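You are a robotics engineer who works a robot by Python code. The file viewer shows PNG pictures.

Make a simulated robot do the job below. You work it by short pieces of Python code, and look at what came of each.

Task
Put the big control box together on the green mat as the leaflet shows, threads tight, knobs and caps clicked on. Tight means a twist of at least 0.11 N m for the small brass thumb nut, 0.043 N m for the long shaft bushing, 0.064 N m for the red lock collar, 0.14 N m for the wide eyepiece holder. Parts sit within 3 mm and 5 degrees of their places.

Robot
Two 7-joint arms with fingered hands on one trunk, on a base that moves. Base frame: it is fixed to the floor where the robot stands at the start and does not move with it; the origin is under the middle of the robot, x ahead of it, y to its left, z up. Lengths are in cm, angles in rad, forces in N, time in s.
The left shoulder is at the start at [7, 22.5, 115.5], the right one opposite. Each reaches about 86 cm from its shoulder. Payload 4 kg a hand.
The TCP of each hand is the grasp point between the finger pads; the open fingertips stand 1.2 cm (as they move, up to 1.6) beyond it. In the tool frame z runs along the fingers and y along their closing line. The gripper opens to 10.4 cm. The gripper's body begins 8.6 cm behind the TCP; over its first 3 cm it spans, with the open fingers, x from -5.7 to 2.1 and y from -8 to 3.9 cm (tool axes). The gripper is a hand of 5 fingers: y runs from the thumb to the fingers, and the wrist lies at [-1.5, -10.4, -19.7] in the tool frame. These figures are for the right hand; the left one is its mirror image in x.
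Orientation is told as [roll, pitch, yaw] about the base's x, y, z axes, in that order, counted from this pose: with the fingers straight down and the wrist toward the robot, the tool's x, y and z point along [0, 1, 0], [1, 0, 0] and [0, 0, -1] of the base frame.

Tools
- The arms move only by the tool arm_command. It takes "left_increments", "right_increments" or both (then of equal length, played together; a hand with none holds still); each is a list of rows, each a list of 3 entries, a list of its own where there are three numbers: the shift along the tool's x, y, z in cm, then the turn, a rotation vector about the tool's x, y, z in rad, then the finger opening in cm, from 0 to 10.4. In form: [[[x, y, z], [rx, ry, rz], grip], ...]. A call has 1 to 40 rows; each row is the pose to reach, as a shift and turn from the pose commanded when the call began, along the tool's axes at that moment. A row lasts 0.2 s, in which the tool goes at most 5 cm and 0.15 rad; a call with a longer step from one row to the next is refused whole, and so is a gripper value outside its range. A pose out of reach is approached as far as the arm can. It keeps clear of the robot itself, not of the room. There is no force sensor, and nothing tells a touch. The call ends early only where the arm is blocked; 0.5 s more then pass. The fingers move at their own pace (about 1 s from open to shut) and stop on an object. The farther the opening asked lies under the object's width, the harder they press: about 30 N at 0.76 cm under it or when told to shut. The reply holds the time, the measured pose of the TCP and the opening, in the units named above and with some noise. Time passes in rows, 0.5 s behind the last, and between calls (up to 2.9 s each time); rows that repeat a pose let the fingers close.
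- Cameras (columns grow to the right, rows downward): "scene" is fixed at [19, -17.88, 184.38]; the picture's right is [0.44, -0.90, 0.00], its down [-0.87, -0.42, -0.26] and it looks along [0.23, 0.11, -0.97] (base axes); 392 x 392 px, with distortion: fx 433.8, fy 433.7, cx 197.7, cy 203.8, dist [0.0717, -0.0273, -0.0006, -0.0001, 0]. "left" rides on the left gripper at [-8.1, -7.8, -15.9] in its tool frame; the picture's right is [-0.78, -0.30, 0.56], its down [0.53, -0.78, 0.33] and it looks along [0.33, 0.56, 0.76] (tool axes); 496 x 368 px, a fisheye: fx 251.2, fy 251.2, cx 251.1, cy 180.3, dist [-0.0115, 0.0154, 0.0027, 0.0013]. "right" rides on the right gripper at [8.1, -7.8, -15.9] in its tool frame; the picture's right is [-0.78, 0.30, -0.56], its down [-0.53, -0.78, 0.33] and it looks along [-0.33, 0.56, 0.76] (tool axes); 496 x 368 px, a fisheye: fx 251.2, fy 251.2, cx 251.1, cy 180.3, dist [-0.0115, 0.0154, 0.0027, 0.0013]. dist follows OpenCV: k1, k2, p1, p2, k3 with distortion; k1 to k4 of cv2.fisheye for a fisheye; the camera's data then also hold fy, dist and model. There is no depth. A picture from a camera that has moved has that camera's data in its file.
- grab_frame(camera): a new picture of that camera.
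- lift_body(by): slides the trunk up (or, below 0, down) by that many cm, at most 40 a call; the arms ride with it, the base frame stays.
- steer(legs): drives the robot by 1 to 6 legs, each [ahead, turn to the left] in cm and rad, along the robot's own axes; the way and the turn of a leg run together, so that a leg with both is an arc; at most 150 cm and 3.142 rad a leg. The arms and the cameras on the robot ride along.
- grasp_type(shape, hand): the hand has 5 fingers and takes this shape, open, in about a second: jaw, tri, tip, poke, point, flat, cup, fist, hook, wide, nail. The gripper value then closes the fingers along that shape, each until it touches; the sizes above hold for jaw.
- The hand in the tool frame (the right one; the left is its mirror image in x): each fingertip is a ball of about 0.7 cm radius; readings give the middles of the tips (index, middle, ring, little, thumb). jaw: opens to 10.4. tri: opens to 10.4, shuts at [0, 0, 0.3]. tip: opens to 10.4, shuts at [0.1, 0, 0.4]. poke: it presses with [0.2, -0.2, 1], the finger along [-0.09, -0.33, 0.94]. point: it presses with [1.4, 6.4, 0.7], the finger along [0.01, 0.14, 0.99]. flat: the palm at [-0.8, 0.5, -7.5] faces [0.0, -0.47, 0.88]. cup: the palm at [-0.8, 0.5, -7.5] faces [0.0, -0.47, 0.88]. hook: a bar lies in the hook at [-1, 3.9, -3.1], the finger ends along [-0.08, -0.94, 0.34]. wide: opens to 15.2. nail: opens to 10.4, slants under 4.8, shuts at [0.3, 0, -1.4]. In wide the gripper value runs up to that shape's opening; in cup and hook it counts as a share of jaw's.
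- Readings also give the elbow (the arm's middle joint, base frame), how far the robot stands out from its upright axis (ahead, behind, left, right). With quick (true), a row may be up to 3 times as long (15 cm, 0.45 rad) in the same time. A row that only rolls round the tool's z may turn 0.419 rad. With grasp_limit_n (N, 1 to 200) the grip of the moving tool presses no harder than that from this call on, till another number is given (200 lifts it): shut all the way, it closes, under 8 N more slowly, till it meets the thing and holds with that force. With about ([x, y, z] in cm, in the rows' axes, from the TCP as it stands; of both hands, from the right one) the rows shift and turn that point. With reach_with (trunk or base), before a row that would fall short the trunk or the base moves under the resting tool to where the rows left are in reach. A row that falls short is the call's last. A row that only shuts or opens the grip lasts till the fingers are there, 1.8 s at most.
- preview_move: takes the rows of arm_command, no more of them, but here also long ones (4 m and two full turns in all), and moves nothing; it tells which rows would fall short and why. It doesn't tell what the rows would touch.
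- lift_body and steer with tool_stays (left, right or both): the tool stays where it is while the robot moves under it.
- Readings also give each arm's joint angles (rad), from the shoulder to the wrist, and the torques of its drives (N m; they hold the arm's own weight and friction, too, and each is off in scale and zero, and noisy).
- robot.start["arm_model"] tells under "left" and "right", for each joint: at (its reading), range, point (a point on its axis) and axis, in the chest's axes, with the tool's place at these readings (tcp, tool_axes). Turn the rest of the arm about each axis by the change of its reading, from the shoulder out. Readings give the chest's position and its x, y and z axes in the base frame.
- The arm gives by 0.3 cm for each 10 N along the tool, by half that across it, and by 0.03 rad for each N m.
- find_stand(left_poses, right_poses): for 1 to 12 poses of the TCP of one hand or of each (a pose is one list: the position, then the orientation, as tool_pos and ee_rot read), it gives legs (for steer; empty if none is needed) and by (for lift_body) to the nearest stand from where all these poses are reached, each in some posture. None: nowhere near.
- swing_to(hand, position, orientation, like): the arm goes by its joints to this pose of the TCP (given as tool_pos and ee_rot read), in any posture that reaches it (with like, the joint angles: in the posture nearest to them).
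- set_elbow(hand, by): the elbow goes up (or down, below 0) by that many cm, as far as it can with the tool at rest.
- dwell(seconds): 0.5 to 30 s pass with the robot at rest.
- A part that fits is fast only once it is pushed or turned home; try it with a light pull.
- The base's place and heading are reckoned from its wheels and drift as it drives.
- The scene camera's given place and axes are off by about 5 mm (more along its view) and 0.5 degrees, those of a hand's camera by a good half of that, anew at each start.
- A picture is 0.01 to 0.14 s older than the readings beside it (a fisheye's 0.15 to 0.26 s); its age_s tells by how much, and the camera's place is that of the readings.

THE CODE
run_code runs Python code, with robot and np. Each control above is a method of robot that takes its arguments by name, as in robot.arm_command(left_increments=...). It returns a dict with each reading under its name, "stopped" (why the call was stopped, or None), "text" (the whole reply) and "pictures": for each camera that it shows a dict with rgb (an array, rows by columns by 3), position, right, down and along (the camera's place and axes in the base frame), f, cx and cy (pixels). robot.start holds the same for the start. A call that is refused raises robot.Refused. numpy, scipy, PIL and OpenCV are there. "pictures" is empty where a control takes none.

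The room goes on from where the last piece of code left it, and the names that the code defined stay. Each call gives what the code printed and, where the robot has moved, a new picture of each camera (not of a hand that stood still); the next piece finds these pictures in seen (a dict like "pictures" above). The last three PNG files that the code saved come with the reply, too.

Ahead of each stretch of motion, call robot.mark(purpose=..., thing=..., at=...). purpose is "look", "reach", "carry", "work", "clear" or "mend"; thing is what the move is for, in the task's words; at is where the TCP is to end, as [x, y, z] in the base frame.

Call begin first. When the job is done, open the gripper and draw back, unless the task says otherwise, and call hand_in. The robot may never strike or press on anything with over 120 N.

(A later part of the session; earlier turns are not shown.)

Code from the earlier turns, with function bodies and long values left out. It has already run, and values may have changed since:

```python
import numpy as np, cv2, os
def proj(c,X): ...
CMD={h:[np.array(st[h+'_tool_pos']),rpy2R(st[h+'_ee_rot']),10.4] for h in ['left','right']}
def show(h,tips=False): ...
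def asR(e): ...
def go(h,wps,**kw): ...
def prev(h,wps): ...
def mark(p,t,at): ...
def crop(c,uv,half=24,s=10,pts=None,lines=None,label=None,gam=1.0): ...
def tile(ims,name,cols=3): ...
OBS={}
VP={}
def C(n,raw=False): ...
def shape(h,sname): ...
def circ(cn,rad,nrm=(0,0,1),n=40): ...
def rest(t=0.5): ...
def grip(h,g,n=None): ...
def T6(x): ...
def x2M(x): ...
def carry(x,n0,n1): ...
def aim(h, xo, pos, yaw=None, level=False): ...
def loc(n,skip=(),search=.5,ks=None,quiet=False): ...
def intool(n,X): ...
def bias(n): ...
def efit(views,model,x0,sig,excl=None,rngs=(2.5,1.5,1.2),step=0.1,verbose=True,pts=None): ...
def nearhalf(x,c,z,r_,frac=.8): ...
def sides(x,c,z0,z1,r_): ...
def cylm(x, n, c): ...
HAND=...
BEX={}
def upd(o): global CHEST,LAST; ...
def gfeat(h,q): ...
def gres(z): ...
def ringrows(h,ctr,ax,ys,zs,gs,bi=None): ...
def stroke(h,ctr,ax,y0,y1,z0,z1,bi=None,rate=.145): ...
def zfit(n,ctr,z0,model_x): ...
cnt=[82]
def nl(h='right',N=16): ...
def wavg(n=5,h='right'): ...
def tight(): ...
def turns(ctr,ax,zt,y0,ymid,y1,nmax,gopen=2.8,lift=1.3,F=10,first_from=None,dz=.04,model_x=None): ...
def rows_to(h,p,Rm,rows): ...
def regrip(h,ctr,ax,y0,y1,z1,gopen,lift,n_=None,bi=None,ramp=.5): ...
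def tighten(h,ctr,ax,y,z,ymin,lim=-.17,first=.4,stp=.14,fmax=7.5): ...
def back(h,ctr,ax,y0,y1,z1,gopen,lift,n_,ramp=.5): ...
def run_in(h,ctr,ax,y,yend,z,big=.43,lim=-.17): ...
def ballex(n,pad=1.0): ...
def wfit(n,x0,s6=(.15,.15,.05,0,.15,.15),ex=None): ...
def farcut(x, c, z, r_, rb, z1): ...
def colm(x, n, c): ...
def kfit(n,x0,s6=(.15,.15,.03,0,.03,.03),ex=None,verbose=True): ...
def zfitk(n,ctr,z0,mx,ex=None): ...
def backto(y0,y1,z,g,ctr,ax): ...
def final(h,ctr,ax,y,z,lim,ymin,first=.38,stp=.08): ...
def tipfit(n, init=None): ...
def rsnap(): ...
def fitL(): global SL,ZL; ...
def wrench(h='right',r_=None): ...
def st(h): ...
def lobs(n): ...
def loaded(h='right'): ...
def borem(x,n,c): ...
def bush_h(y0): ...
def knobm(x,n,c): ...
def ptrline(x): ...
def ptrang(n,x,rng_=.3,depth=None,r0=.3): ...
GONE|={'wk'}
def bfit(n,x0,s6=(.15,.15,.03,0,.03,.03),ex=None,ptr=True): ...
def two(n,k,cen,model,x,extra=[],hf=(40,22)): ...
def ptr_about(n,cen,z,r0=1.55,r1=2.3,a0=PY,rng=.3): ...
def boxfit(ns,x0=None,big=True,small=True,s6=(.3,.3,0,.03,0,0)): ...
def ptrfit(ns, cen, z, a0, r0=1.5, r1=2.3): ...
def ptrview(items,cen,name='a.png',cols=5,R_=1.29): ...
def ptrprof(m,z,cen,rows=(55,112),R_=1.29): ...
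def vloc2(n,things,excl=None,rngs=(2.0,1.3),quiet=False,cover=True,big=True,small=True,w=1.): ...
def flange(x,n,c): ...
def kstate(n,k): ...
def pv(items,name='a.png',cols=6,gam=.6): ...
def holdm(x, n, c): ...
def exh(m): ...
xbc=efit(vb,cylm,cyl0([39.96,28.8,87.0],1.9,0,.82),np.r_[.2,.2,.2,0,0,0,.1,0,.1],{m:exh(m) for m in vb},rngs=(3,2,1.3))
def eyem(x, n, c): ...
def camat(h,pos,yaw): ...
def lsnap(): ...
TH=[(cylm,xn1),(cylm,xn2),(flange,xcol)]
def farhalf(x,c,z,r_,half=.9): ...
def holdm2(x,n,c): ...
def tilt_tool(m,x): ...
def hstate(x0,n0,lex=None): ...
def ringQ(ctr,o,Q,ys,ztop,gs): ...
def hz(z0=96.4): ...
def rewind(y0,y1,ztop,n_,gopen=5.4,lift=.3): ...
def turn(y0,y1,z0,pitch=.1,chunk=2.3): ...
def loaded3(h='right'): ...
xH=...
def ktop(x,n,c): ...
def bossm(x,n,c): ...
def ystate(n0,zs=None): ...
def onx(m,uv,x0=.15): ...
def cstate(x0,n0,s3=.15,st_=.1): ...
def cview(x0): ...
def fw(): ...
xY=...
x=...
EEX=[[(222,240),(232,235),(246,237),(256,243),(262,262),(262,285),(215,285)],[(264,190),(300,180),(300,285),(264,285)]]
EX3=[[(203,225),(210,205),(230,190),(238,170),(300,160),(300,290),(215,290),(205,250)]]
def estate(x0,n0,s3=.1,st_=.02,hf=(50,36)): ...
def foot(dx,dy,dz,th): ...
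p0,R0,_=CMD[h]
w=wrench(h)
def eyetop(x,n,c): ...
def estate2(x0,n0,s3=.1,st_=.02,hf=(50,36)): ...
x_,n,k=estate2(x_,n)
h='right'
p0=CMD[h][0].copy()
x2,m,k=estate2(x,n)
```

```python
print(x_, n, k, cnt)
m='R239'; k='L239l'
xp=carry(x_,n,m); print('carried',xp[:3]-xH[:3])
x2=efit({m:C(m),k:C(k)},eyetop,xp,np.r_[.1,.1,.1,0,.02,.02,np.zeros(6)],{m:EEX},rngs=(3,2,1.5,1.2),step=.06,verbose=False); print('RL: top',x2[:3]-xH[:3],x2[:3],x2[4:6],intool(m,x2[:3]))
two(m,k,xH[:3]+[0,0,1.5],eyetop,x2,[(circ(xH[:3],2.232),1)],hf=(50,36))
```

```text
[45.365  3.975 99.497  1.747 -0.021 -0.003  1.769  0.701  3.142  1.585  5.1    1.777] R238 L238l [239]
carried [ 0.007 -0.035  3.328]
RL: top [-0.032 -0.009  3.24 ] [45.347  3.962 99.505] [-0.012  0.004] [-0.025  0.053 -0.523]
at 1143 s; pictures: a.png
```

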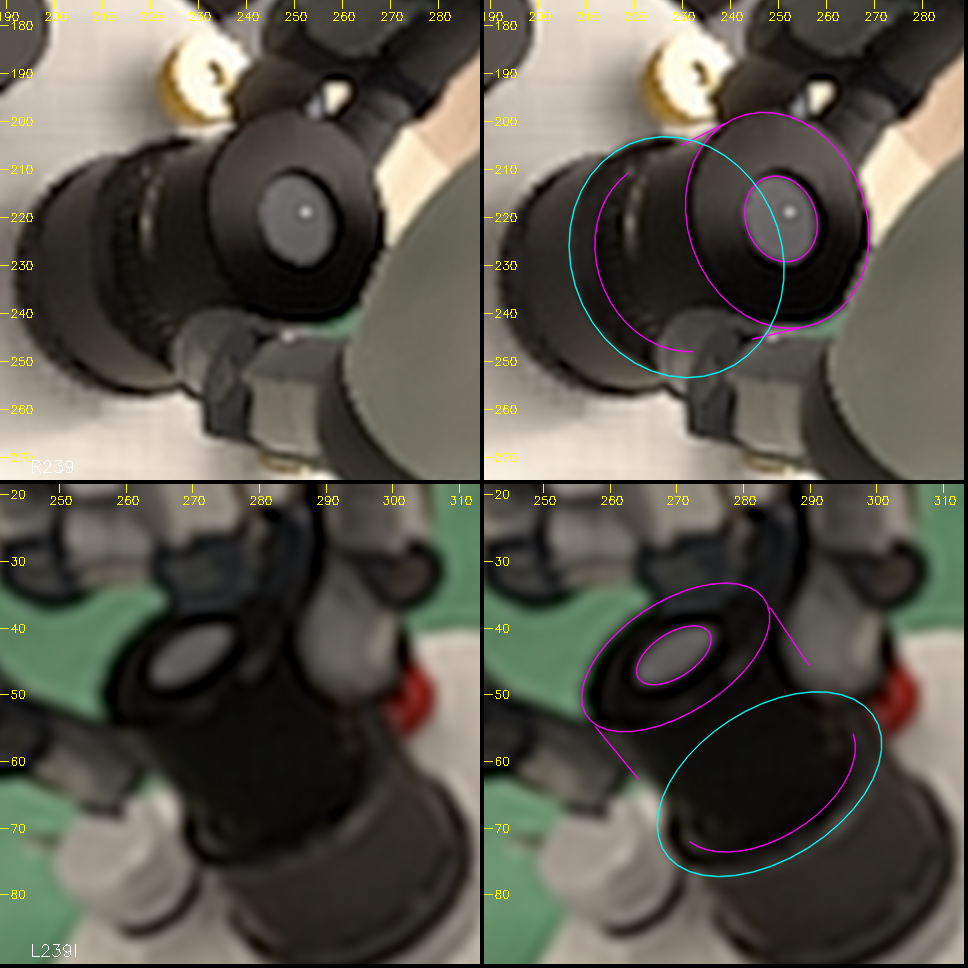

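```python
xE=x2.copy(); 
def camat(h,pos,yaw):
    R=asR([0,0,yaw]); s=1 if h=='right' else -1
    p=np.array(pos)+R@[8.1*s,-7.8,-15.9]
    if h=='right': r,d,a=[-0.78,0.30,-0.56],[-0.53,-0.78,0.33],[-0.33,0.56,0.76]
    else: r,d,a=[-0.78,-0.30,0.56],[0.53,-0.78,0.33],[0.33,0.56,0.76]
    return p,R@r,R@d,R@a
def pix(cam,X):
    p,r,d,a=cam; v=np.array(X)-p; c=np.array([v@r,v@d,v@a]); rr=np.hypot(c[0],c[1]); th=np.arctan2(rr,c[2])
    return np.round(np.array([251,180])+251*th*c[:2]/rr),round(float(np.linalg.norm(v)),1),np.round(v/np.linalg.norm(v),2)
for pos,yaw in [((54,-14,102),2.6),((52,-13,102),2.2),((50,-13,101),1.8),((48,-13,101),1.3),((54,-12,100),2.6),((57,-9,101),3.0),((52,-12,99),2.0)]:
    c=camat('right',pos,yaw); print(pos,yaw,np.round(c[0],1),pix(c,xE[:3]),pix(c,[46.7,3.2,92])[0])
print(HAND); print(xbc)
tile([crop('R239',0,0,496,368,1)]) if False else None
from PIL import Image
```

```text
(54, -14, 102) 2.6 [ 56.5 -25.  117.9] (array([335., 159.]), 36.0, array([-0.31,  0.8 , -0.51])) [297. 185.]
(52, -13, 102) 2.2 [ 50.  -24.1 117.9] (array([305., 127.]), 33.9, array([-0.14,  0.83, -0.54])) [272. 159.]
(50, -13, 101) 1.8 [ 43.9 -22.4 116.9] (array([281.,  98.]), 31.6, array([ 0.05,  0.83, -0.55])) [251. 136.]
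(48, -13, 101) 1.3 [ 38.1 -18.3 116.9] (array([234.,  74.]), 29.2, array([ 0.25,  0.76, -0.6 ])) [213. 117.]
(54, -12, 100) 2.6 [ 56.5 -23.  115.9] (array([338., 152.]), 33.4, array([-0.33,  0.81, -0.49])) [297. 180.]
(57, -9, 101) 3.0 [ 63.6 -18.1 116.9] (array([340., 176.]), 33.5, array([-0.54,  0.66, -0.52])) [296. 199.]
(52, -12, 99) 2.0 [ 47.9 -22.5 114.9] (array([298.,  98.]), 30.7, array([-0.08,  0.86, -0.5 ])) [264. 137.]
[[(228, 185), (240, 160), (262, 140), (305, 128), (340, 130), (440, 205), (496, 200), (496, 368), (375, 368), (368, 300), (335, 255), (280, 282), (222, 275), (222, 225), (232, 205)]]
[39.812 28.916 87.073  0.     0.     0.     1.983  0.     0.874]
at 1143 s; pictures: none, as the robot has not moved
```

```python
h='right'
PR=np.array([49.5,-12,102.5])
mark('clear','eyepiece',PR)
p0=CMD[h][0].copy()
go(h,[([p0[0],p0[1],98.9],None,None,0.25)])
grip(h,5.8)
wp=[([p0[0],p0[1],102.2],None,None,1.7),(PR,[0,0,1.7],None,3.5,.14)]
# turn the short way round, through yaw 2.6
wp=[wp[0],((np.array([p0[0],p0[1],102.5])+PR)/2,[0,0,2.6],None,3.5,.14),wp[1]]
if prev(h,wp): go(h,wp)
print(prev('left',[([39.8,28.9,90],[0,0,-.5],None),([39.8,28.9,85.7],None,None),([39.8,28.9,103],None,None),([45.4,4,103],None,None),([45.4,4,98],None,None)]))
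```

```text
right t 1143.9 pos [44.96  4.1  98.96] rpy [-0.007, 0.006, -2.785] gap 3.04 | err [-0.177 -0.008  0.06 ] [ 4 -3 -2] q [ 1.702 -0.065 -1.688  1.089  2.222 -1.96  -2.274] chest [  0.01  -0.02 115.86] 
right t 1145.6 pos [45.    4.02 98.81] rpy [-0.005, 0.006, -2.785] gap 5.73 | err [-0.137 -0.088 -0.09 ] [ 2 -4 -2] q [ 1.7   -0.065 -1.688  1.087  2.22  -1.96  -2.274] chest [  0.03  -0.01 115.86] 
   tips [[0.88, 3.59, 0.46], [-0.92, 3.58, 0.43], [-2.46, -0.63, -5.53], [-3.54, -0.88, -6.26], [0.06, -3.66, 0.29]]
preview right every row is in reach
right t 1149.4 pos [ 49.26 -12.   102.34] rpy [-0.001, 0.002, 1.699] gap 5.76 | err [-0.24  0.   -0.16] [-2 -1 -1] q [ 1.888  0.789 -1.82   1.686  2.306 -1.115 -0.965] chest [ -0.09  -0.02 115.97] 
preview left every row is in reach
True
at 1149 s; pictures: scene, right
```

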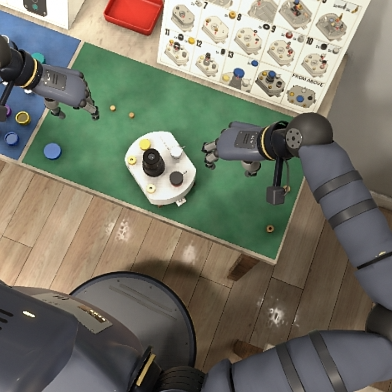

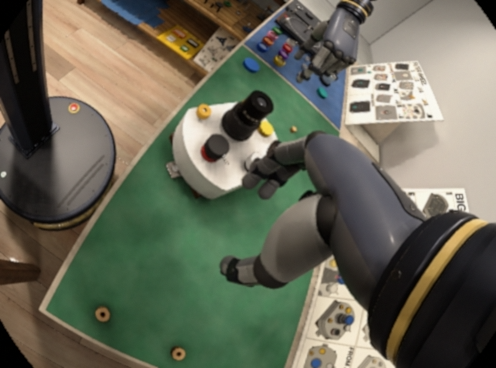

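```python
print(BEX if len(str(BEX))<1500 else str(BEX)[:1500])
cnt[0]+=1
r=rsnap(); k=lsnap()
c=C(r); c2=C(k)
tile([crop(c,proj(c,xH[:3]),60,4,label=r,gam=.7),crop(c2,proj(c2,xH[:3]),60,4,label=k,gam=.7)],'a.png',2)
```

```text
{'nut1': (array([44.594,  9.076, 93.28 ]), 1.0, 92.1, 93.55), 'nut2': (array([40.561,  2.167, 93.28 ]), 1.0, 92.1, 93.55), 'wW': (array([50.5 ,  1.03, 93.4 ]), 1.4, 92.1, 94.2), 'collar': (array([44.87, -1.92, 93.4 ]), 1.5, 92.1, 94.9), 'wptr': (array([52.233,  0.009, 94.   ]), 0.5, 93.8, 94.1), 'bptr': (array([46.683, -2.982, 94.7  ]), 0.6, 94.5, 94.85), 'holder': (array([45.32 ,  4.03 , 94.125]), 2.5, 92.1, 96.35), 'ycap': (array([49.331,  8.373, 93.097]), 1.35, 92.1, 93.15)}
at 1149 s; pictures: a.png
```

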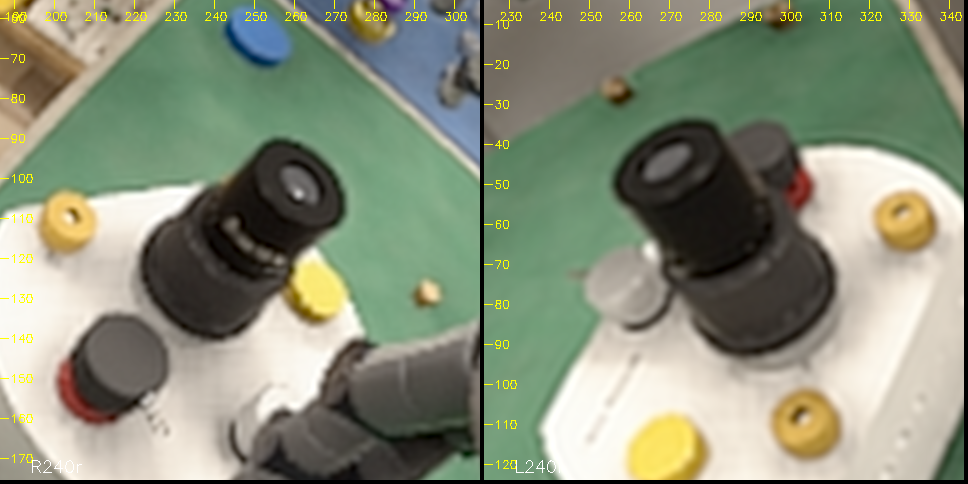

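```python
BEX['eye']=(np.array([45.35,3.98,99.4]),1.8,96.2,99.5)
TH2=TH[:2]+[(cylm,xY),(lambda x,q,c:holdm(x,q,c)[2:],xH)]
VP[r]=np.zeros(6); loc(r); vloc2(r,TH2,None,big=False,small=False,rngs=(4,3,2,1.3))
loc(k); vloc2(k,TH2,None,big=False,small=False,rngs=(3,2,1.3))
x0=xE.copy(); x0[:3]=[45.35,3.98,99.43]; x0[4:6]=0
xE=efit({r:C(r),k:C(k)},eyetop,x0,np.r_[.15,.15,.15,0,.01,.01,np.zeros(6)],{},rngs=(3,2,1.5,1.2),step=.06,verbose=True); print(xE)
two(r,k,xH[:3]+[0,0,1.5],eyetop,xE,[(circ(xH[:3],2.232),1)],hf=(32,36))
```

```text
R240r feats 3 view corr [ 0.019 -0.005  0.002] [ 0.328  1.187 -0.762] rms 0.06
R240r vloc2 169 488 3 [0.044 0.007 0.057] [-0.957 -0.308 -2.578] rms 0.39
L240l feats 20 view corr [ 0.012  0.047 -0.032] [-1.646 -1.251  0.284] rms 0.15
L240l vloc2 296 531 20 [ 0.098  0.134 -0.16 ] [-1.327 -1.469  0.518] rms 0.37
fit [45.34   3.998 99.541  1.746 -0.01   0.006  1.769  0.701  3.142  1.585  5.1    1.777] 
  sd [0.005 0.006 0.004 0.    0.004 0.003 0.    0.    0.    0.    0.    0.   ] rms 0.6 n 708
[45.34   3.998 99.541  1.746 -0.01   0.006  1.769  0.701  3.142  1.585  5.1    1.777]
at 1149 s; pictures: a.png
```

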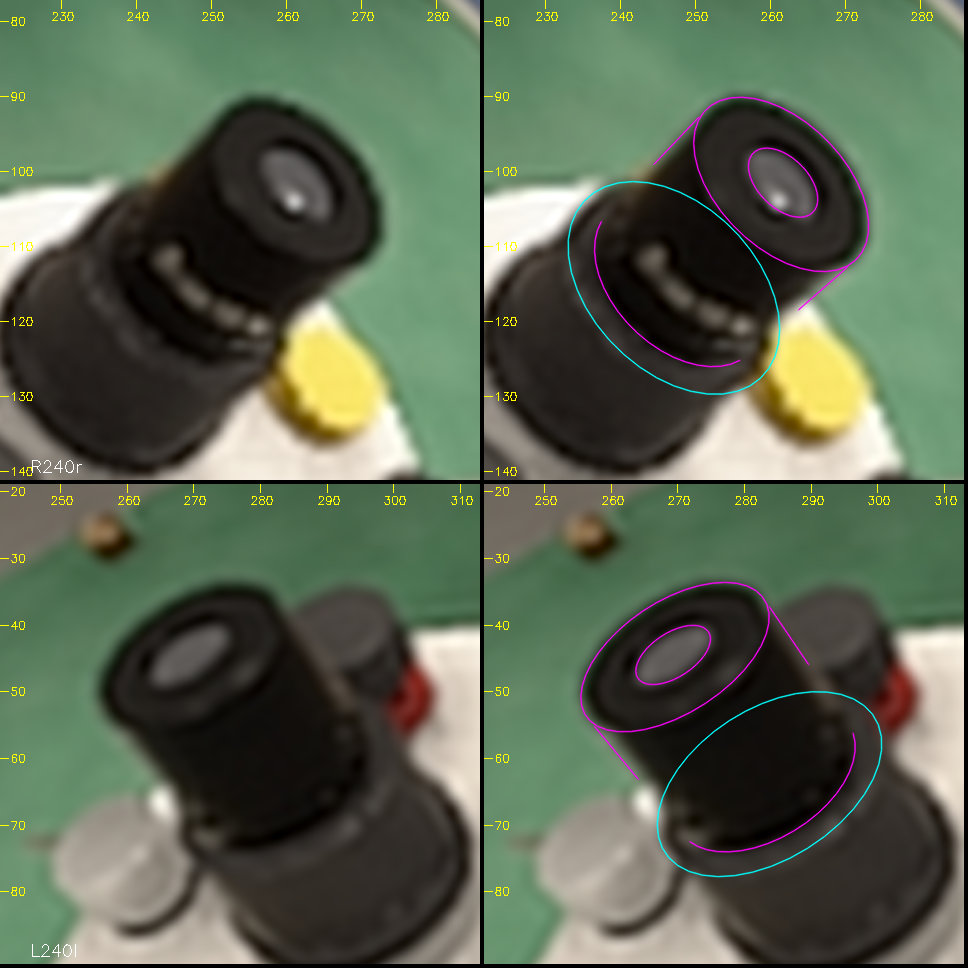

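```python
h='left'
BEX['eye']=(xE[:3].copy(),1.8,96.2,99.6)
yw=-0.5; R_=asR([0,0,yw])
tg=np.r_[xbc[:2],85.7]-R_@[-.25,0,0]+[-.2,.15,0]
print(tg)
mark('reach','blue cap',tg)
shape(h,'nail')
go(h,[([tg[0],tg[1],88.6],R_,4.7)],grasp_limit_n=5)
show(h,True)
n=nl(h,16); VP[n]=np.zeros(6); loc(n)
c=C(n); tile([crop(c,proj(c,xbc[:3]),60,4,label=n,gam=.8),crop(c,proj(c,xbc[:3]),60,4,lines=cylm(xbc,n,c),gam=.8)],'a.png',2)
print(bias(n))
```

```text
[39.732 29.285 85.7  ]
left t 1150.3 pos [46.76 22.93 97.97] rpy [-0.004, 0.001, -1.152] gap 9.14 | err [-0.24 -0.07 -0.03] [-1  4 -2] q [ 1.868  1.21  -1.868  1.977  1.958 -0.932 -0.508] chest [ -0.1   -0.03 115.97] 
   tips [[-0.03, 5.67, 0.22], [0.86, -0.36, -4.73], [2.42, -0.72, -5.55], [3.62, -0.81, -6.09], [0.03, -5.89, 0.24]]
left t 1151.9 pos [39.56 29.08 88.72] rpy [-0.005, -0.001, -0.498] gap 5.04 | err [-0.172 -0.205  0.12 ] [-5  2  2] q [ 1.719  1.587 -2.019  2.349  1.108 -0.747  0.415] chest [ -0.11  -0.02 115.97] 
left t 1151.9 pos [39.56 29.08 88.72] rpy [-0.005, -0.001, -0.498] gap 5.04 | err [-0.172 -0.205  0.12 ] [-5  2  2] q [ 1.719  1.587 -2.019  2.349  1.108 -0.747  0.415] chest [ -0.11  -0.02 115.97] 
   tips [[-0.16, 3.15, -1.28], [0.86, -0.36, -4.73], [2.42, -0.72, -5.55], [3.58, -0.77, -6.21], [0.02, -3.26, -1.21]]
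L241 feats 4 view corr [-0.026  0.024 -0.   ] [-1.258 -1.672 -1.755] rms 0.11
[-0.118  0.37  -0.162]
at 1152 s; pictures: scene, left, a.png
```

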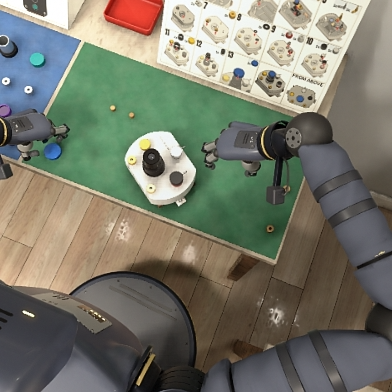

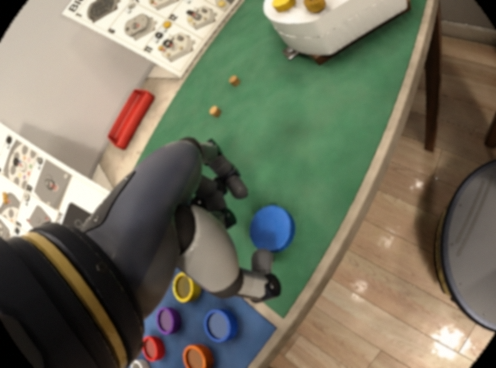

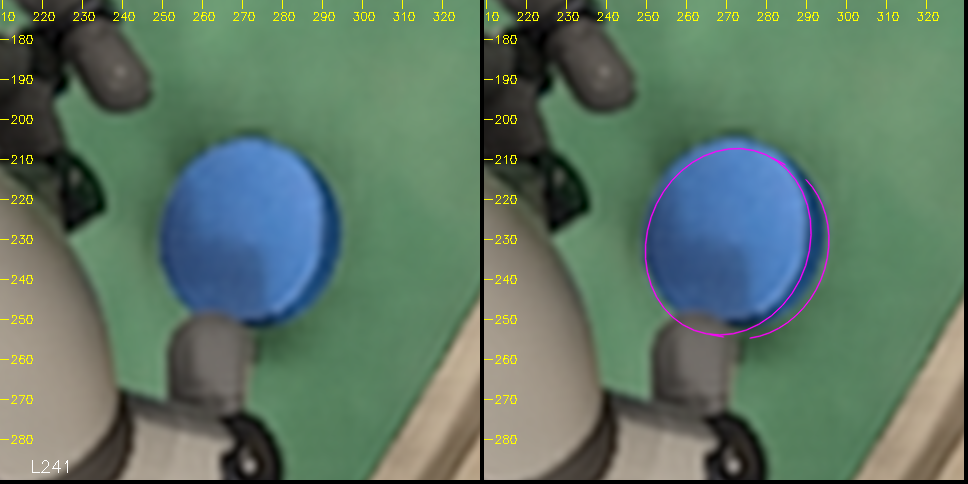

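```python
GONE.add('bcap') if isinstance(GONE,set) else GONE.append('bcap')
rest(); show(h,True)
n=nl(h,16); VP[n]=np.zeros(6); loc(n)
print([kk for kk in OBS if n in OBS[kk]])
TEX=[[(248,246),(276,246),(278,275),(248,275)]]
xb=efit({n:C(n)},cylm,xbc,np.r_[.3,.3,.03,0,0,0,.03,0,.03],{n:TEX},rngs=(5,3,2,1.3),step=.06,verbose=True)
print(xb,intool(n,xb[:3]),bias(n))
c=C(n); tile([crop(c,proj(c,xbc[:3]),60,4,label=n,gam=.8),crop(c,proj(c,xbc[:3]),60,4,lines=cylm(xb,n,c),gam=.8)],'a.png',2)
```

```text
left t 1152.9 pos [39.6  29.16 88.7 ] rpy [-0.002, -0.001, -0.505] gap 4.82 | err [-0.132 -0.125  0.1  ] [-2  0 -5] q [ 1.721  1.585 -2.019  2.347  1.112 -0.749  0.412] chest [ -0.1   -0.02 115.97] 
   tips [[-0.17, 3.04, -1.4], [0.81, -0.43, -4.69], [2.5, -0.75, -5.59], [3.58, -0.77, -6.21], [-0.09, -3.17, -1.45]]
L242 feats 4 view corr [-0.027  0.023 -0.001] [-1.183 -1.744 -1.785] rms 0.11
['lf0_0', 'lf2_0', 'lf1_0', 'lf2_1']
fit [39.967 28.791 87.071  0.     0.     0.     1.988  0.     0.796] 
  sd [0.019 0.007 0.03  0.    0.    0.    0.005 0.    0.018] rms 0.56 n 251
[39.967 28.791 87.071  0.     0.     0.     1.988  0.     0.796] [-0.048  0.152  1.695] [-0.123  0.374 -0.166]
at 1153 s; pictures: scene, a.png
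```

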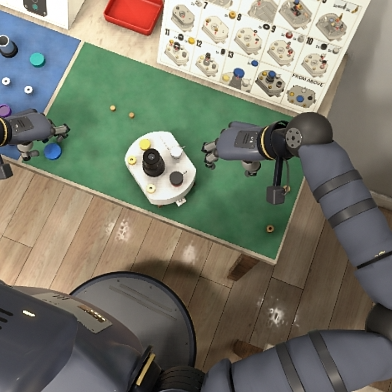

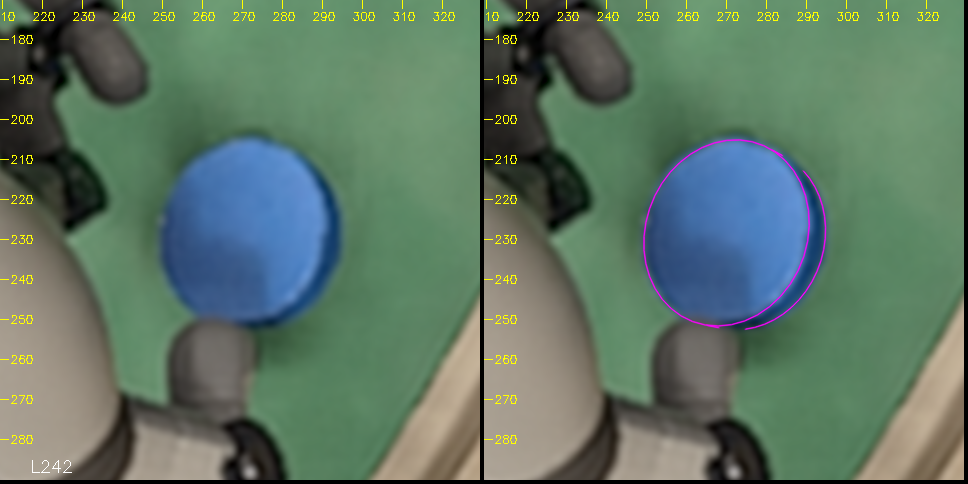

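```python
R_=CMD[h][1]
d=intool(n,xb[:3])-np.array([-.15,-.06,0]); d[2]=0
pc=CMD[h][0]+R_@d
W0=wrench(h); print(W0)
go(h,[([pc[0],pc[1],87.2],None,None,1.4),([pc[0],pc[1],85.72],None,None,.5)])
print(wrench(h)); show(h,True)
n=nl(h,16); VP[n]=VP['L242'].copy(); loc(n)
c=C(n); tile([crop(c,proj(c,xb[:3]),48,5,label=n,gam=.8),crop(c,proj(c,xb[:3]),48,5,lines=cylm(xb,n,c),gam=.8)],'a.png',2)
print(intool(n,xb[:3]),bias(n))
```

```text
[ 1.003 -0.659 -1.65  -0.004  0.001 -0.021]
left t 1154.7 pos [39.78 29.25 85.64] rpy [-0.008, -0.001, -0.501] gap 4.82 | err [-0.187 -0.023 -0.08 ] [-7  3 -1] q [ 1.651  1.548 -2.063  2.307  0.998 -0.665  0.476] chest [ -0.09  -0.03 115.97] 
[ 2.05  -1.063 -2.794  0.008  0.     0.036]
left t 1154.7 pos [39.78 29.25 85.64] rpy [-0.008, -0.001, -0.501] gap 4.82 | err [-0.187 -0.023 -0.08 ] [-7  3 -1] q [ 1.651  1.548 -2.063  2.307  0.998 -0.665  0.476] chest [ -0.09  -0.03 115.97] 
   tips [[-0.17, 3.04, -1.4], [0.81, -0.43, -4.69], [2.5, -0.75, -5.59], [3.58, -0.77, -6.21], [-0.09, -3.17, -1.45]]
L243 feats 2 view corr [-0.022  0.003 -0.008] [ 0.185 -1.526 -0.92 ] rms 0.05
[-0.313 -0.039 -1.29 ] [-0.186  0.232 -0.061]
at 1155 s; pictures: scene, left, a.png
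```

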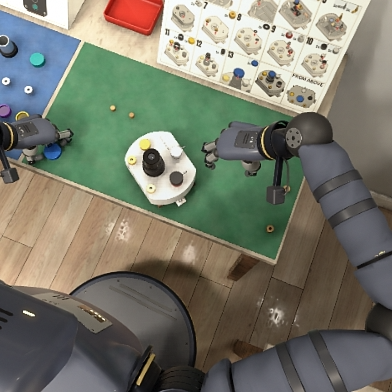

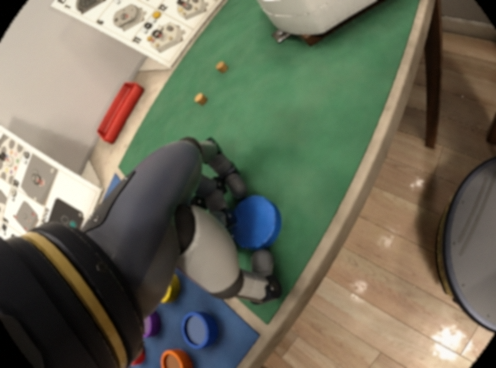

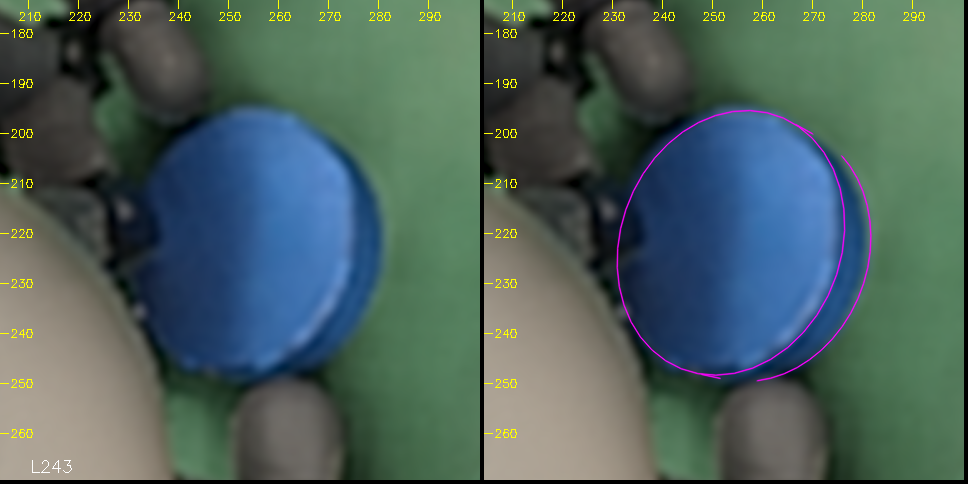

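```python
LEXC=[[(222,185),(250,185),(246,197),(236,204),(238,225),(236,242),(222,242)],[(250,249),(275,248),(275,275),(250,275)]]
xb1=efit({n:C(n)},cylm,xb,np.r_[.2,.2,0,0,0,0,0,0,0],{n:LEXC},rngs=(3,2,1.3),step=.06,verbose=False)
it=intool(n,xb1[:3]); print(it)
if abs(it[0]+.18)<.13:
    grip(h,0.,5)
    mark('carry','blue cap',[45.2,4.2,98.5])
    p0=CMD[h][0].copy()
    go(h,[(p0+[0,0,2.4],None,None,.8)]); show(h,True)
    n0=n; n=nl(h,16); VP[n]=VP[n0].copy(); loc(n)
    xp=carry(xb1,n0,n)
    c=C(n); tile([crop(c,proj(c,xp[:3]),48,5,label=n,gam=.8),crop(c,proj(c,xp[:3]),48,5,lines=cylm(xp,n,c),gam=.8)],'a.png',2)
```

```text
[-0.241 -0.013 -1.29 ]
left t 1156.5 pos [39.78 29.24 85.68] rpy [-0.004, 0.0, -0.502] gap 3.56 | err [-0.187 -0.033 -0.04 ] [-4  2 -2] q [ 1.651  1.548 -2.061  2.309  0.998 -0.667  0.475] chest [ -0.1   -0.03 115.97] 
   tips [[-0.24, 2.42, -1.36], [0.89, -0.26, -5.16], [2.5, -0.7, -6.03], [3.48, -0.72, -6.63], [-0.08, -2.66, -1.5]]
left t 1157.6 pos [39.85 29.18 88.27] rpy [-0.004, 0.0, -0.502] gap 3.53 | err [-0.117 -0.093  0.15 ] [-4  2 -2] q [ 1.688  1.574 -2.005  2.334  1.098 -0.731  0.417] chest [ -0.1   -0.03 115.97] 
left t 1157.6 pos [39.85 29.18 88.27] rpy [-0.004, 0.0, -0.502] gap 3.53 | err [-0.117 -0.093  0.15 ] [-4  2 -2] q [ 1.688  1.574 -2.005  2.334  1.098 -0.731  0.417] chest [ -0.1   -0.03 115.97] 
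   tips [[-0.24, 2.42, -1.36], [0.94, -0.17, -5.77], [2.52, -0.47, -6.33], [3.68, -0.67, -6.88], [-0.08, -2.66, -1.5]]
L244 feats 3 view corr [0.007 0.009 0.001] [-0.444  0.553  0.078] rms 0.08
at 1158 s; pictures: scene, left, a.png
```

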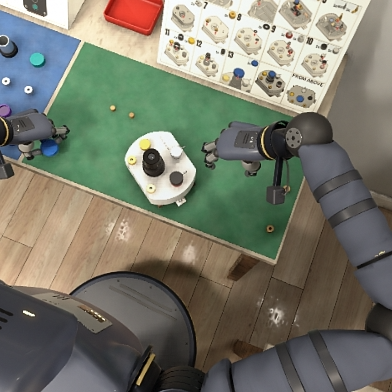

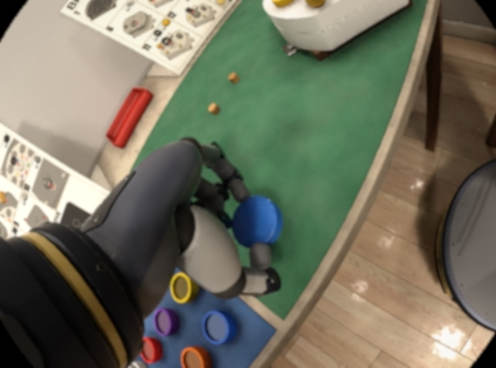

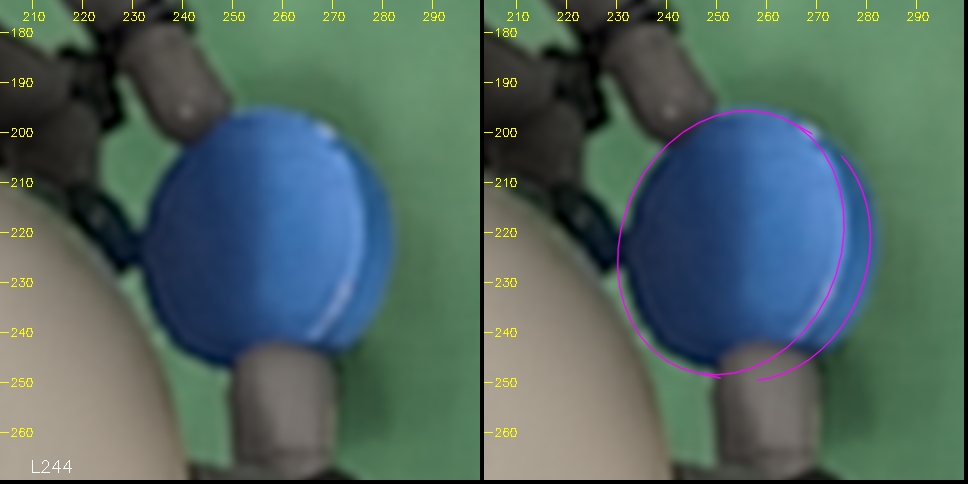

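```python
LEXC=[[(222,185),(253,185),(251,197),(240,204),(232,204),(222,200)],[(222,215),(235,217),(235,229),(222,230)],[(248,243),(256,239),(273,241),(275,275),(248,275)]]
xc=efit({n:C(n)},cylm,xp,np.r_[.15,.15,.08,0,.06,.06,0,0,0],{n:LEXC},rngs=(3,2,1.5,1.2),step=.06,verbose=True)
print(intool(n,xc[:3]),tilt_tool(n,xc),bias(n))
c=C(n); tile([crop(c,proj(c,xp[:3]),40,6,label=n,gam=.8),crop(c,proj(c,xp[:3]),40,6,lines=cylm(xc,n,c),gam=.8)],'a.png',2)
pa,Ra=aim(h,xc,[xE[0],xE[1],xE[2]+.8+1.3],None,False); print(pa)
nA,xA=n,xc.copy()
if np.hypot(*xc[4:6])<.15:
    wp=[([40.6,27.0,93.5],None,None,2.2),([42.2,20,98.8],None,None,3.0),([44.0,11,101.3],None,None,3.0),([pa[0]-.15,pa[1]+1.5,101.2],None,None,2.6),(pa,None,None,.9)]
    if prev(h,wp): go(h,wp); show(h,True)
```

```text
fit [39.989 28.801 89.585  0.    -0.056 -0.003  1.988  0.     0.796] 
  sd [0.025 0.006 0.036 0.    0.008 0.006 0.    0.    0.   ] rms 0.58 n 201
[-0.359 -0.061 -1.331] [-0.043  0.029  0.999] [-0.247  0.193 -0.133]
[ 45.317   4.47  100.175]
preview left every row is in reach
left t 1161.4 pos [ 45.2    4.35 100.35] rpy [-0.004, 0.0, -0.5] gap 3.51 | err [-0.117 -0.12   0.175] [-4  2  0] q [ 1.899  0.661 -1.787  2.213  1.169 -1.107  1.201] chest [  0.    -0.17 116.2 ] 
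left t 1161.4 pos [ 45.2    4.35 100.35] rpy [-0.004, 0.0, -0.5] gap 3.51 | err [-0.117 -0.12   0.175] [-4  2  0] q [ 1.899  0.661 -1.787  2.213  1.169 -1.107  1.201] chest [  0.    -0.17 116.2 ] 
   tips [[-0.24, 2.42, -1.36], [0.94, -0.17, -5.77], [2.54, -0.59, -6.46], [3.68, -0.67, -6.88], [-0.26, -2.59, -1.45]]
at 1161 s; pictures: scene, left, a.png
```

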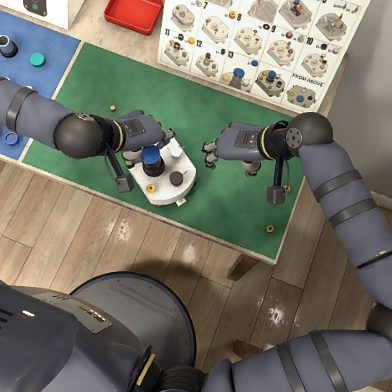

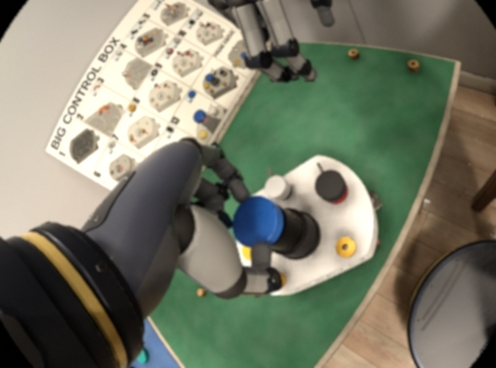

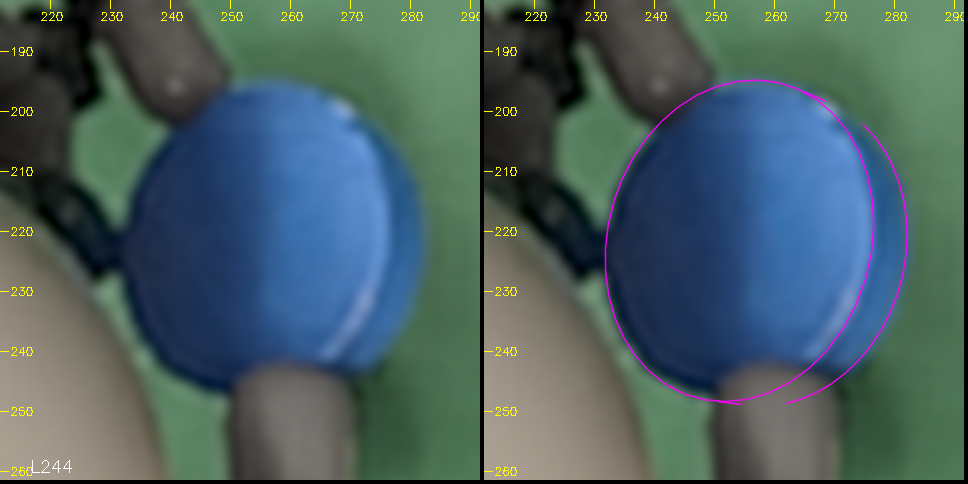

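```python
def eyeside(x,q,c): return [nearhalf(x,c,-x[8],x[11],.9)]+sides(x,c,-1.3,-2.8,x[6])
def bstate(x0,n0,s3=.15,st_=.05,hf=(44,30),eyevis=False):
    m=nl('left',16); VP[m]=np.zeros(6); loc(m); vloc2(m,TH[1:2]+[(lambda x,q,c:holdm(x,q,c)[2:],xH)],[[(225,180),(290,180),(290,252),(285,300),(225,300)]],big=False,small=False,rngs=(4,3,2,1.3)); print('bias',bias(m)); st('left')
    k=rsnap(); VP[k]=VP['R240r'].copy(); vloc2(k,TH2,None,big=False,small=False,rngs=(3,2,1.3))
    xp=carry(x0,n0,m); print('carried top',xp[:3]-xE[:3])
    return xp,m,k
xp,n,k=bstate(xA,nA)
two(n,k,xE[:3]+[0,0,1],cylm,xp,[(circ(xE[:3],1.77),1)],hf=(50,30))
```

```text
L245 feats 16 view corr [ 0.022  0.068 -0.059] [-1.323 -0.129 -0.14 ] rms 0.17
L245 vloc2 217 227 16 [ 0.144  0.171 -0.093] [-0.123 -2.129 -0.171] rms 0.4
bias [ 0.004  0.19  -0.128]
t 1161.9 yaw -0.50 cmd [ 45.32   4.47 100.18] err [-0.12 -0.09  0.14] Ftool [ 0.  -0.   0.2] Mz 0.007 tq7 0.11 gap 3.51 tips [-0.24  2.42 -1.36 -0.26 -2.59 -1.45]
R245r vloc2 172 457 0 [ 0.028 -0.029  0.068] [-0.745 -1.563  1.783] rms 0.36
carried top [-0.256 -0.002  2.094]
at 1162 s; pictures: scene, a.png
```

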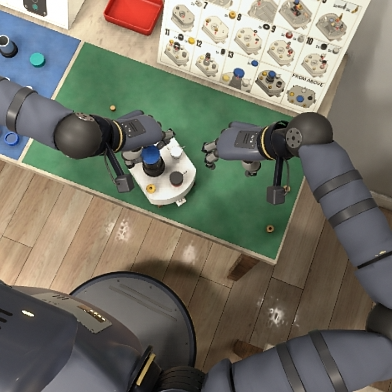

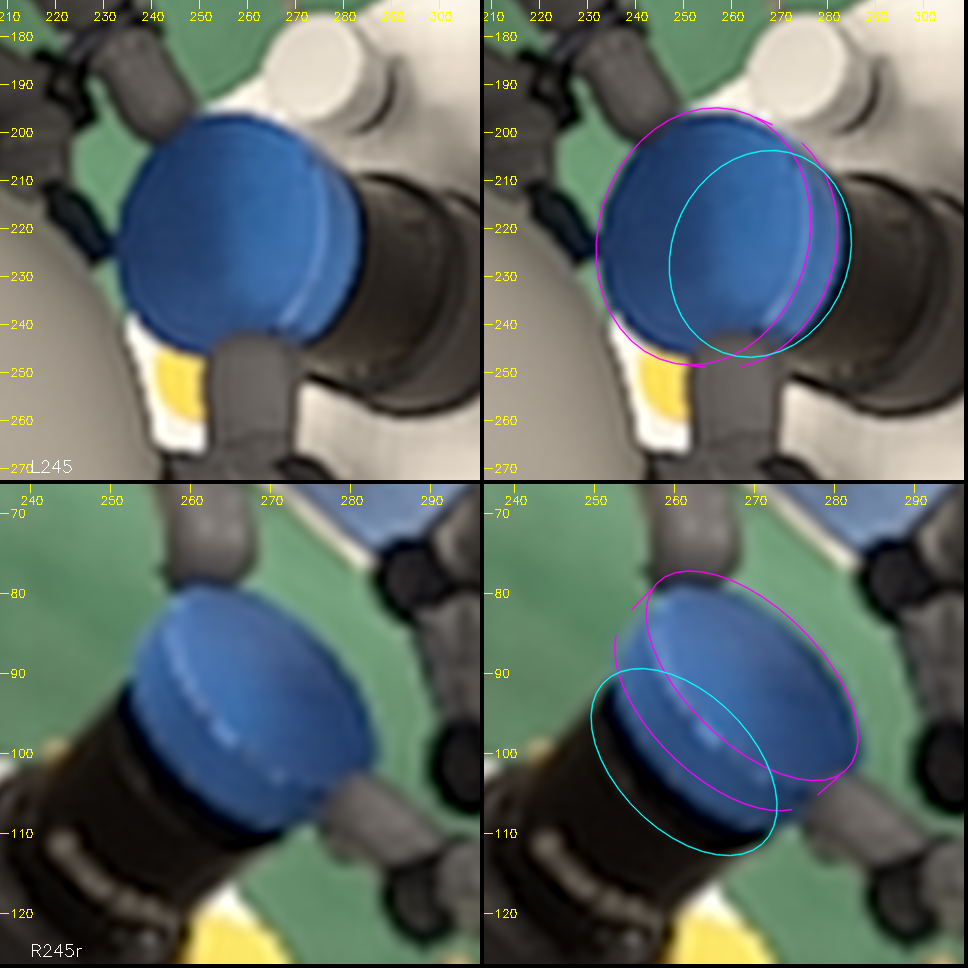

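```python
def farhalf(x,c,z,r,f=1.0):
    M=x2M(x); v=M[:3,:3].T@(np.array(c['position'])-M[:3,3]); a0=np.arctan2(v[1],v[0])+np.pi
    a=a0+np.linspace(-np.pi/2*f,np.pi/2*f,40); return T6(x)(np.c_[r*np.cos(a),r*np.sin(a),np.full(40,z)])
def capsil(x,q,c): return [farhalf(x,c,-.04,x[6]-.02,1.0),nearhalf(x,c,-x[8],x[6])]
REXC=[[(254,60),(270,60),(270,80),(263,80.5),(256,81)],[(275,106),(281,101),(292,106),(290,118),(276,112)]]
for fr in (0,1):
    xc=efit({n:C(n),k:C(k)},capsil,xp,np.r_[.3,.3,.3,0,.06,.06,.05*fr,0,.1*fr],{n:LEXC,k:REXC},rngs=(4,3,2,1.5,1.2),step=.05,verbose=True)
    print(xc[:3]-xE[:3],intool(n,xc[:3]),tilt_tool(n,xc))
two(n,k,xE[:3]+[0,0,1],cylm,xc,[(circ(xE[:3],1.77),1)],hf=(40,24))
```

```text
fit [ 45.178   3.958 101.409   0.001   0.045  -0.06    1.988   0.      0.796] 
  sd [0.008 0.007 0.01  0.    0.005 0.007 0.    0.    0.   ] rms 0.62 n 313
[-0.162 -0.04   1.868] [-0.348  0.039 -1.105] [0.068 0.029 0.997]
fit [ 45.191   3.995 101.538   0.001  -0.021  -0.018   1.955   0.      1.061] 
  sd [0.008 0.01  0.026 0.    0.013 0.01  0.009 0.    0.048] rms 0.56 n 313
[-0.149 -0.003  1.998] [-0.308  0.033 -1.235] [-0.01   0.024  1.   ]
at 1162 s; pictures: a.png
```

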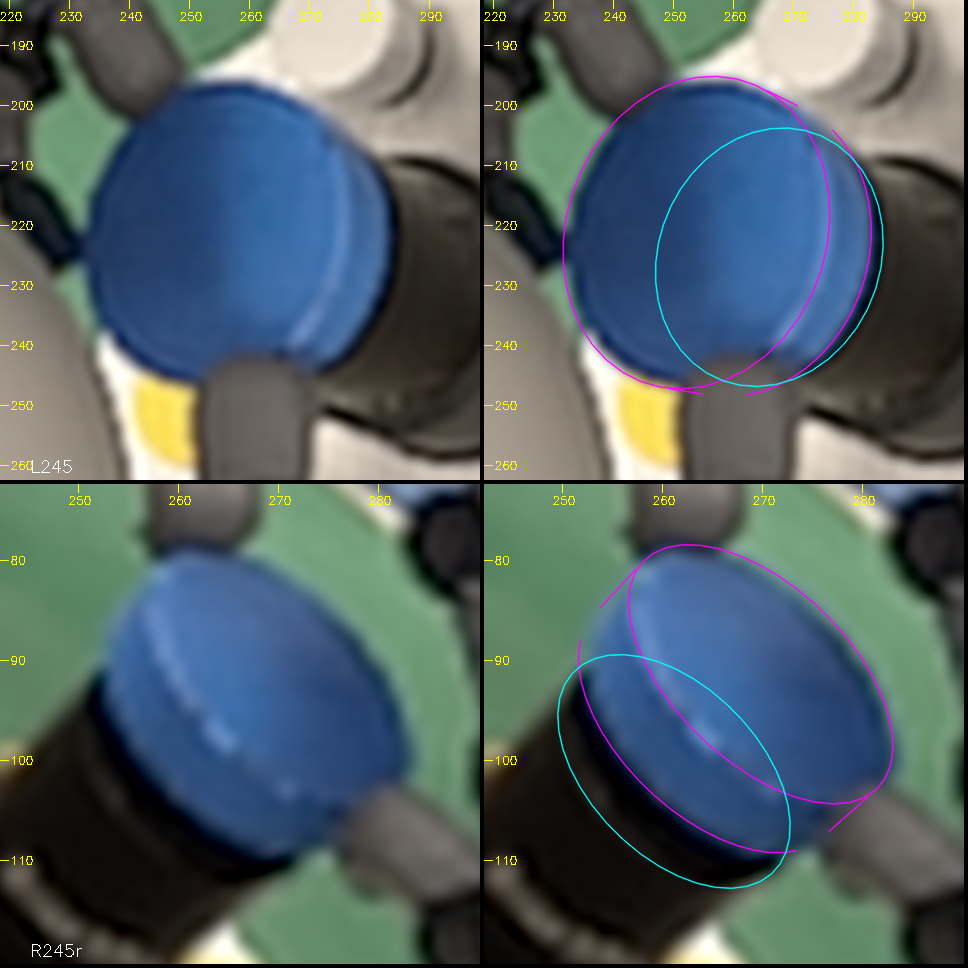

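```python
print('W0',wrench('left'))
p0=CMD[h][0].copy()
go(h,[(p0+[.12,.015,-.72],None,None,.36)]); print(wrench(h))
nB,xB=n,xc.copy()
xp,n,k=bstate(xc,n)
xc=efit({n:C(n),k:C(k)},capsil,xp,np.r_[.2,.2,.2,0,.04,.04,.02,0,.05],{n:LEXC,k:[[(u-3,v+3) for u,v in p] for p in REXC]},rngs=(3,2,1.5,1.2),step=.05,verbose=True)
bot=T6(xc)([[0,0,-xc[8]]])[0]; print('bottom',bot-xE[:3],intool(n,xc[:3]),tilt_tool(n,xc))
two(n,k,xE[:3]+[0,0,.3],cylm,xc,[(l,1) for l in [circ(xE[:3],1.77)]],hf=(40,24))
```

```text
W0 [-0.008  0.038 -0.233 -0.008  0.007  0.007]
left t 1162.8 pos [45.39  4.33 99.57] rpy [-0.004, 0.0, -0.502] gap 3.51 | err [-0.047 -0.155  0.115] [-4  2 -2] q [ 1.881  0.661 -1.794  2.213  1.147 -1.1    1.204] chest [  0.    -0.16 116.2 ] 
[ 0.555 -0.449 -0.959 -0.015 -0.007 -0.019]
L246 feats 16 view corr [-0.003  0.043 -0.06 ] [-0.163 -2.577  0.491] rms 0.15
L246 vloc2 214 222 16 [ 0.09   0.125 -0.119] [ 0.358 -4.216  0.963] rms 0.42
bias [-0.011  0.146 -0.14 ]
t 1163.3 yaw -0.50 cmd [45.44  4.49 99.46] err [-0.03 -0.15  0.1 ] Ftool [ 0.2 -0.2 -0. ] Mz -0.017 tq7 0.08 gap 3.51 tips [-0.24  2.42 -1.36 -0.26 -2.59 -1.45]
R246r vloc2 172 461 0 [ 0.032 -0.036  0.067] [-1.26  -2.063  2.035] rms 0.39
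carried top [-0.013  0.057  1.29 ]
fit [ 45.332   4.057 100.807   0.001  -0.021  -0.024   1.953   0.      1.056] 
  sd [0.007 0.008 0.019 0.    0.01  0.009 0.007 0.    0.034] rms 0.45 n 323
bottom [0.018 0.037 0.211] [-0.304  0.036 -1.211] [-0.005  0.03   1.   ]
at 1163 s; pictures: scene, left, a.png
```

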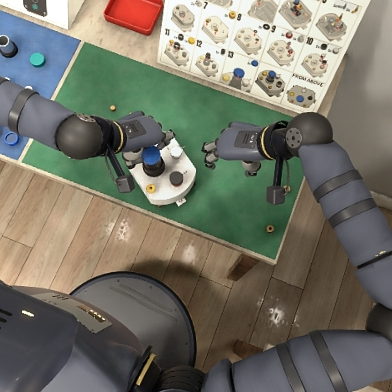

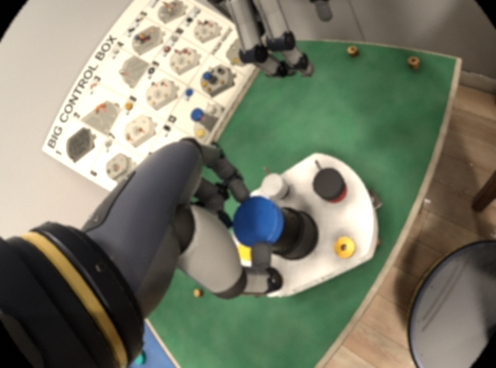

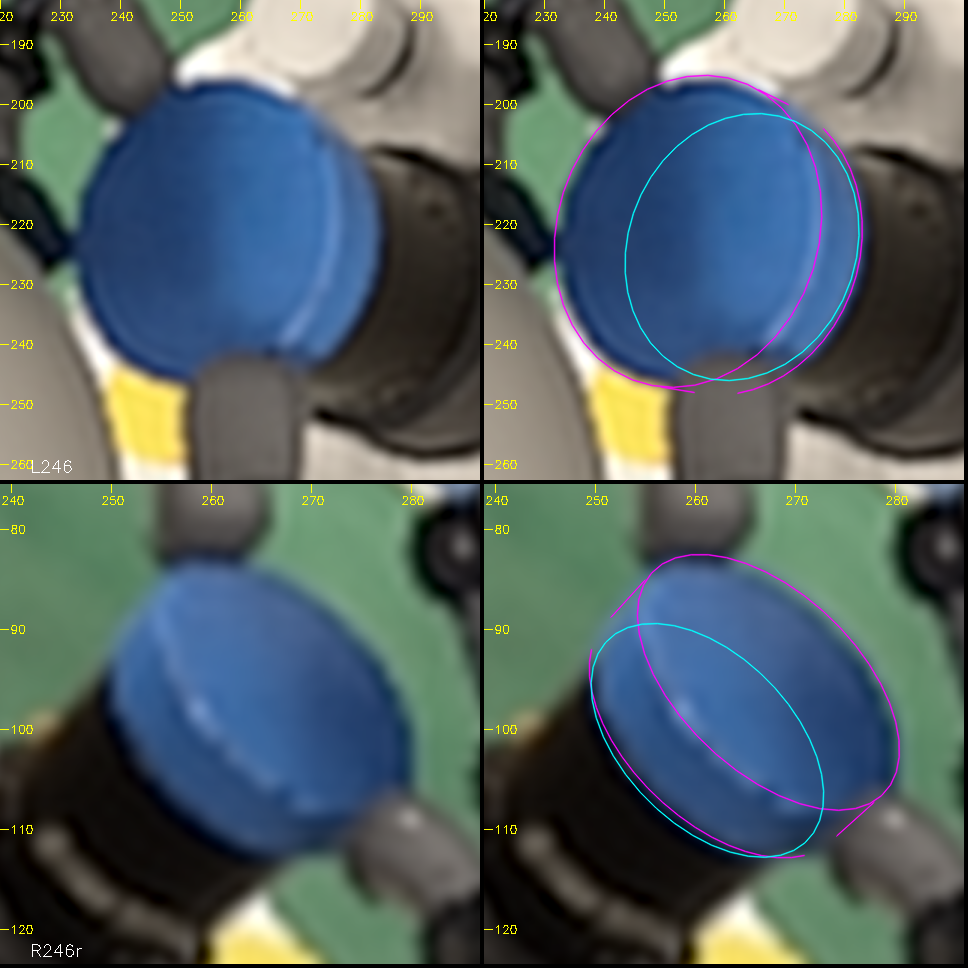

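```python
def esides(x,q,c): return sides(x,c,-1.1,-2.7,x[6])
for st0 in (xE,):
    x_l=efit({n:C(n),k:C(k)},esides,xE,np.r_[.2,.2,0,0,0,0,.05,np.zeros(5)],{n:[[(248,240),(273,240),(273,275),(248,275)]]},rngs=(2,1.5,1.2),step=.04,verbose=True)
    print(x_l[:3]-xE[:3], 'cap bottom vs local',bot-x_l[:3])
two(n,k,xE[:3]+[0,0,-.8],esides,x_l,[(l,1) for l in [circ(bot,1.955)]],hf=(34,22))
```

```text
fit [45.359  3.858 99.541  1.746 -0.01   0.006  1.693  0.701  3.142  1.585  5.1    1.777] 
  sd [0.008 0.01  0.    0.    0.    0.    0.007 0.    0.    0.    0.    0.   ] rms 0.45 n 92
[ 0.019 -0.139  0.   ] cap bottom vs local [-0.001  0.177  0.211]
at 1163 s; pictures: a.png
```

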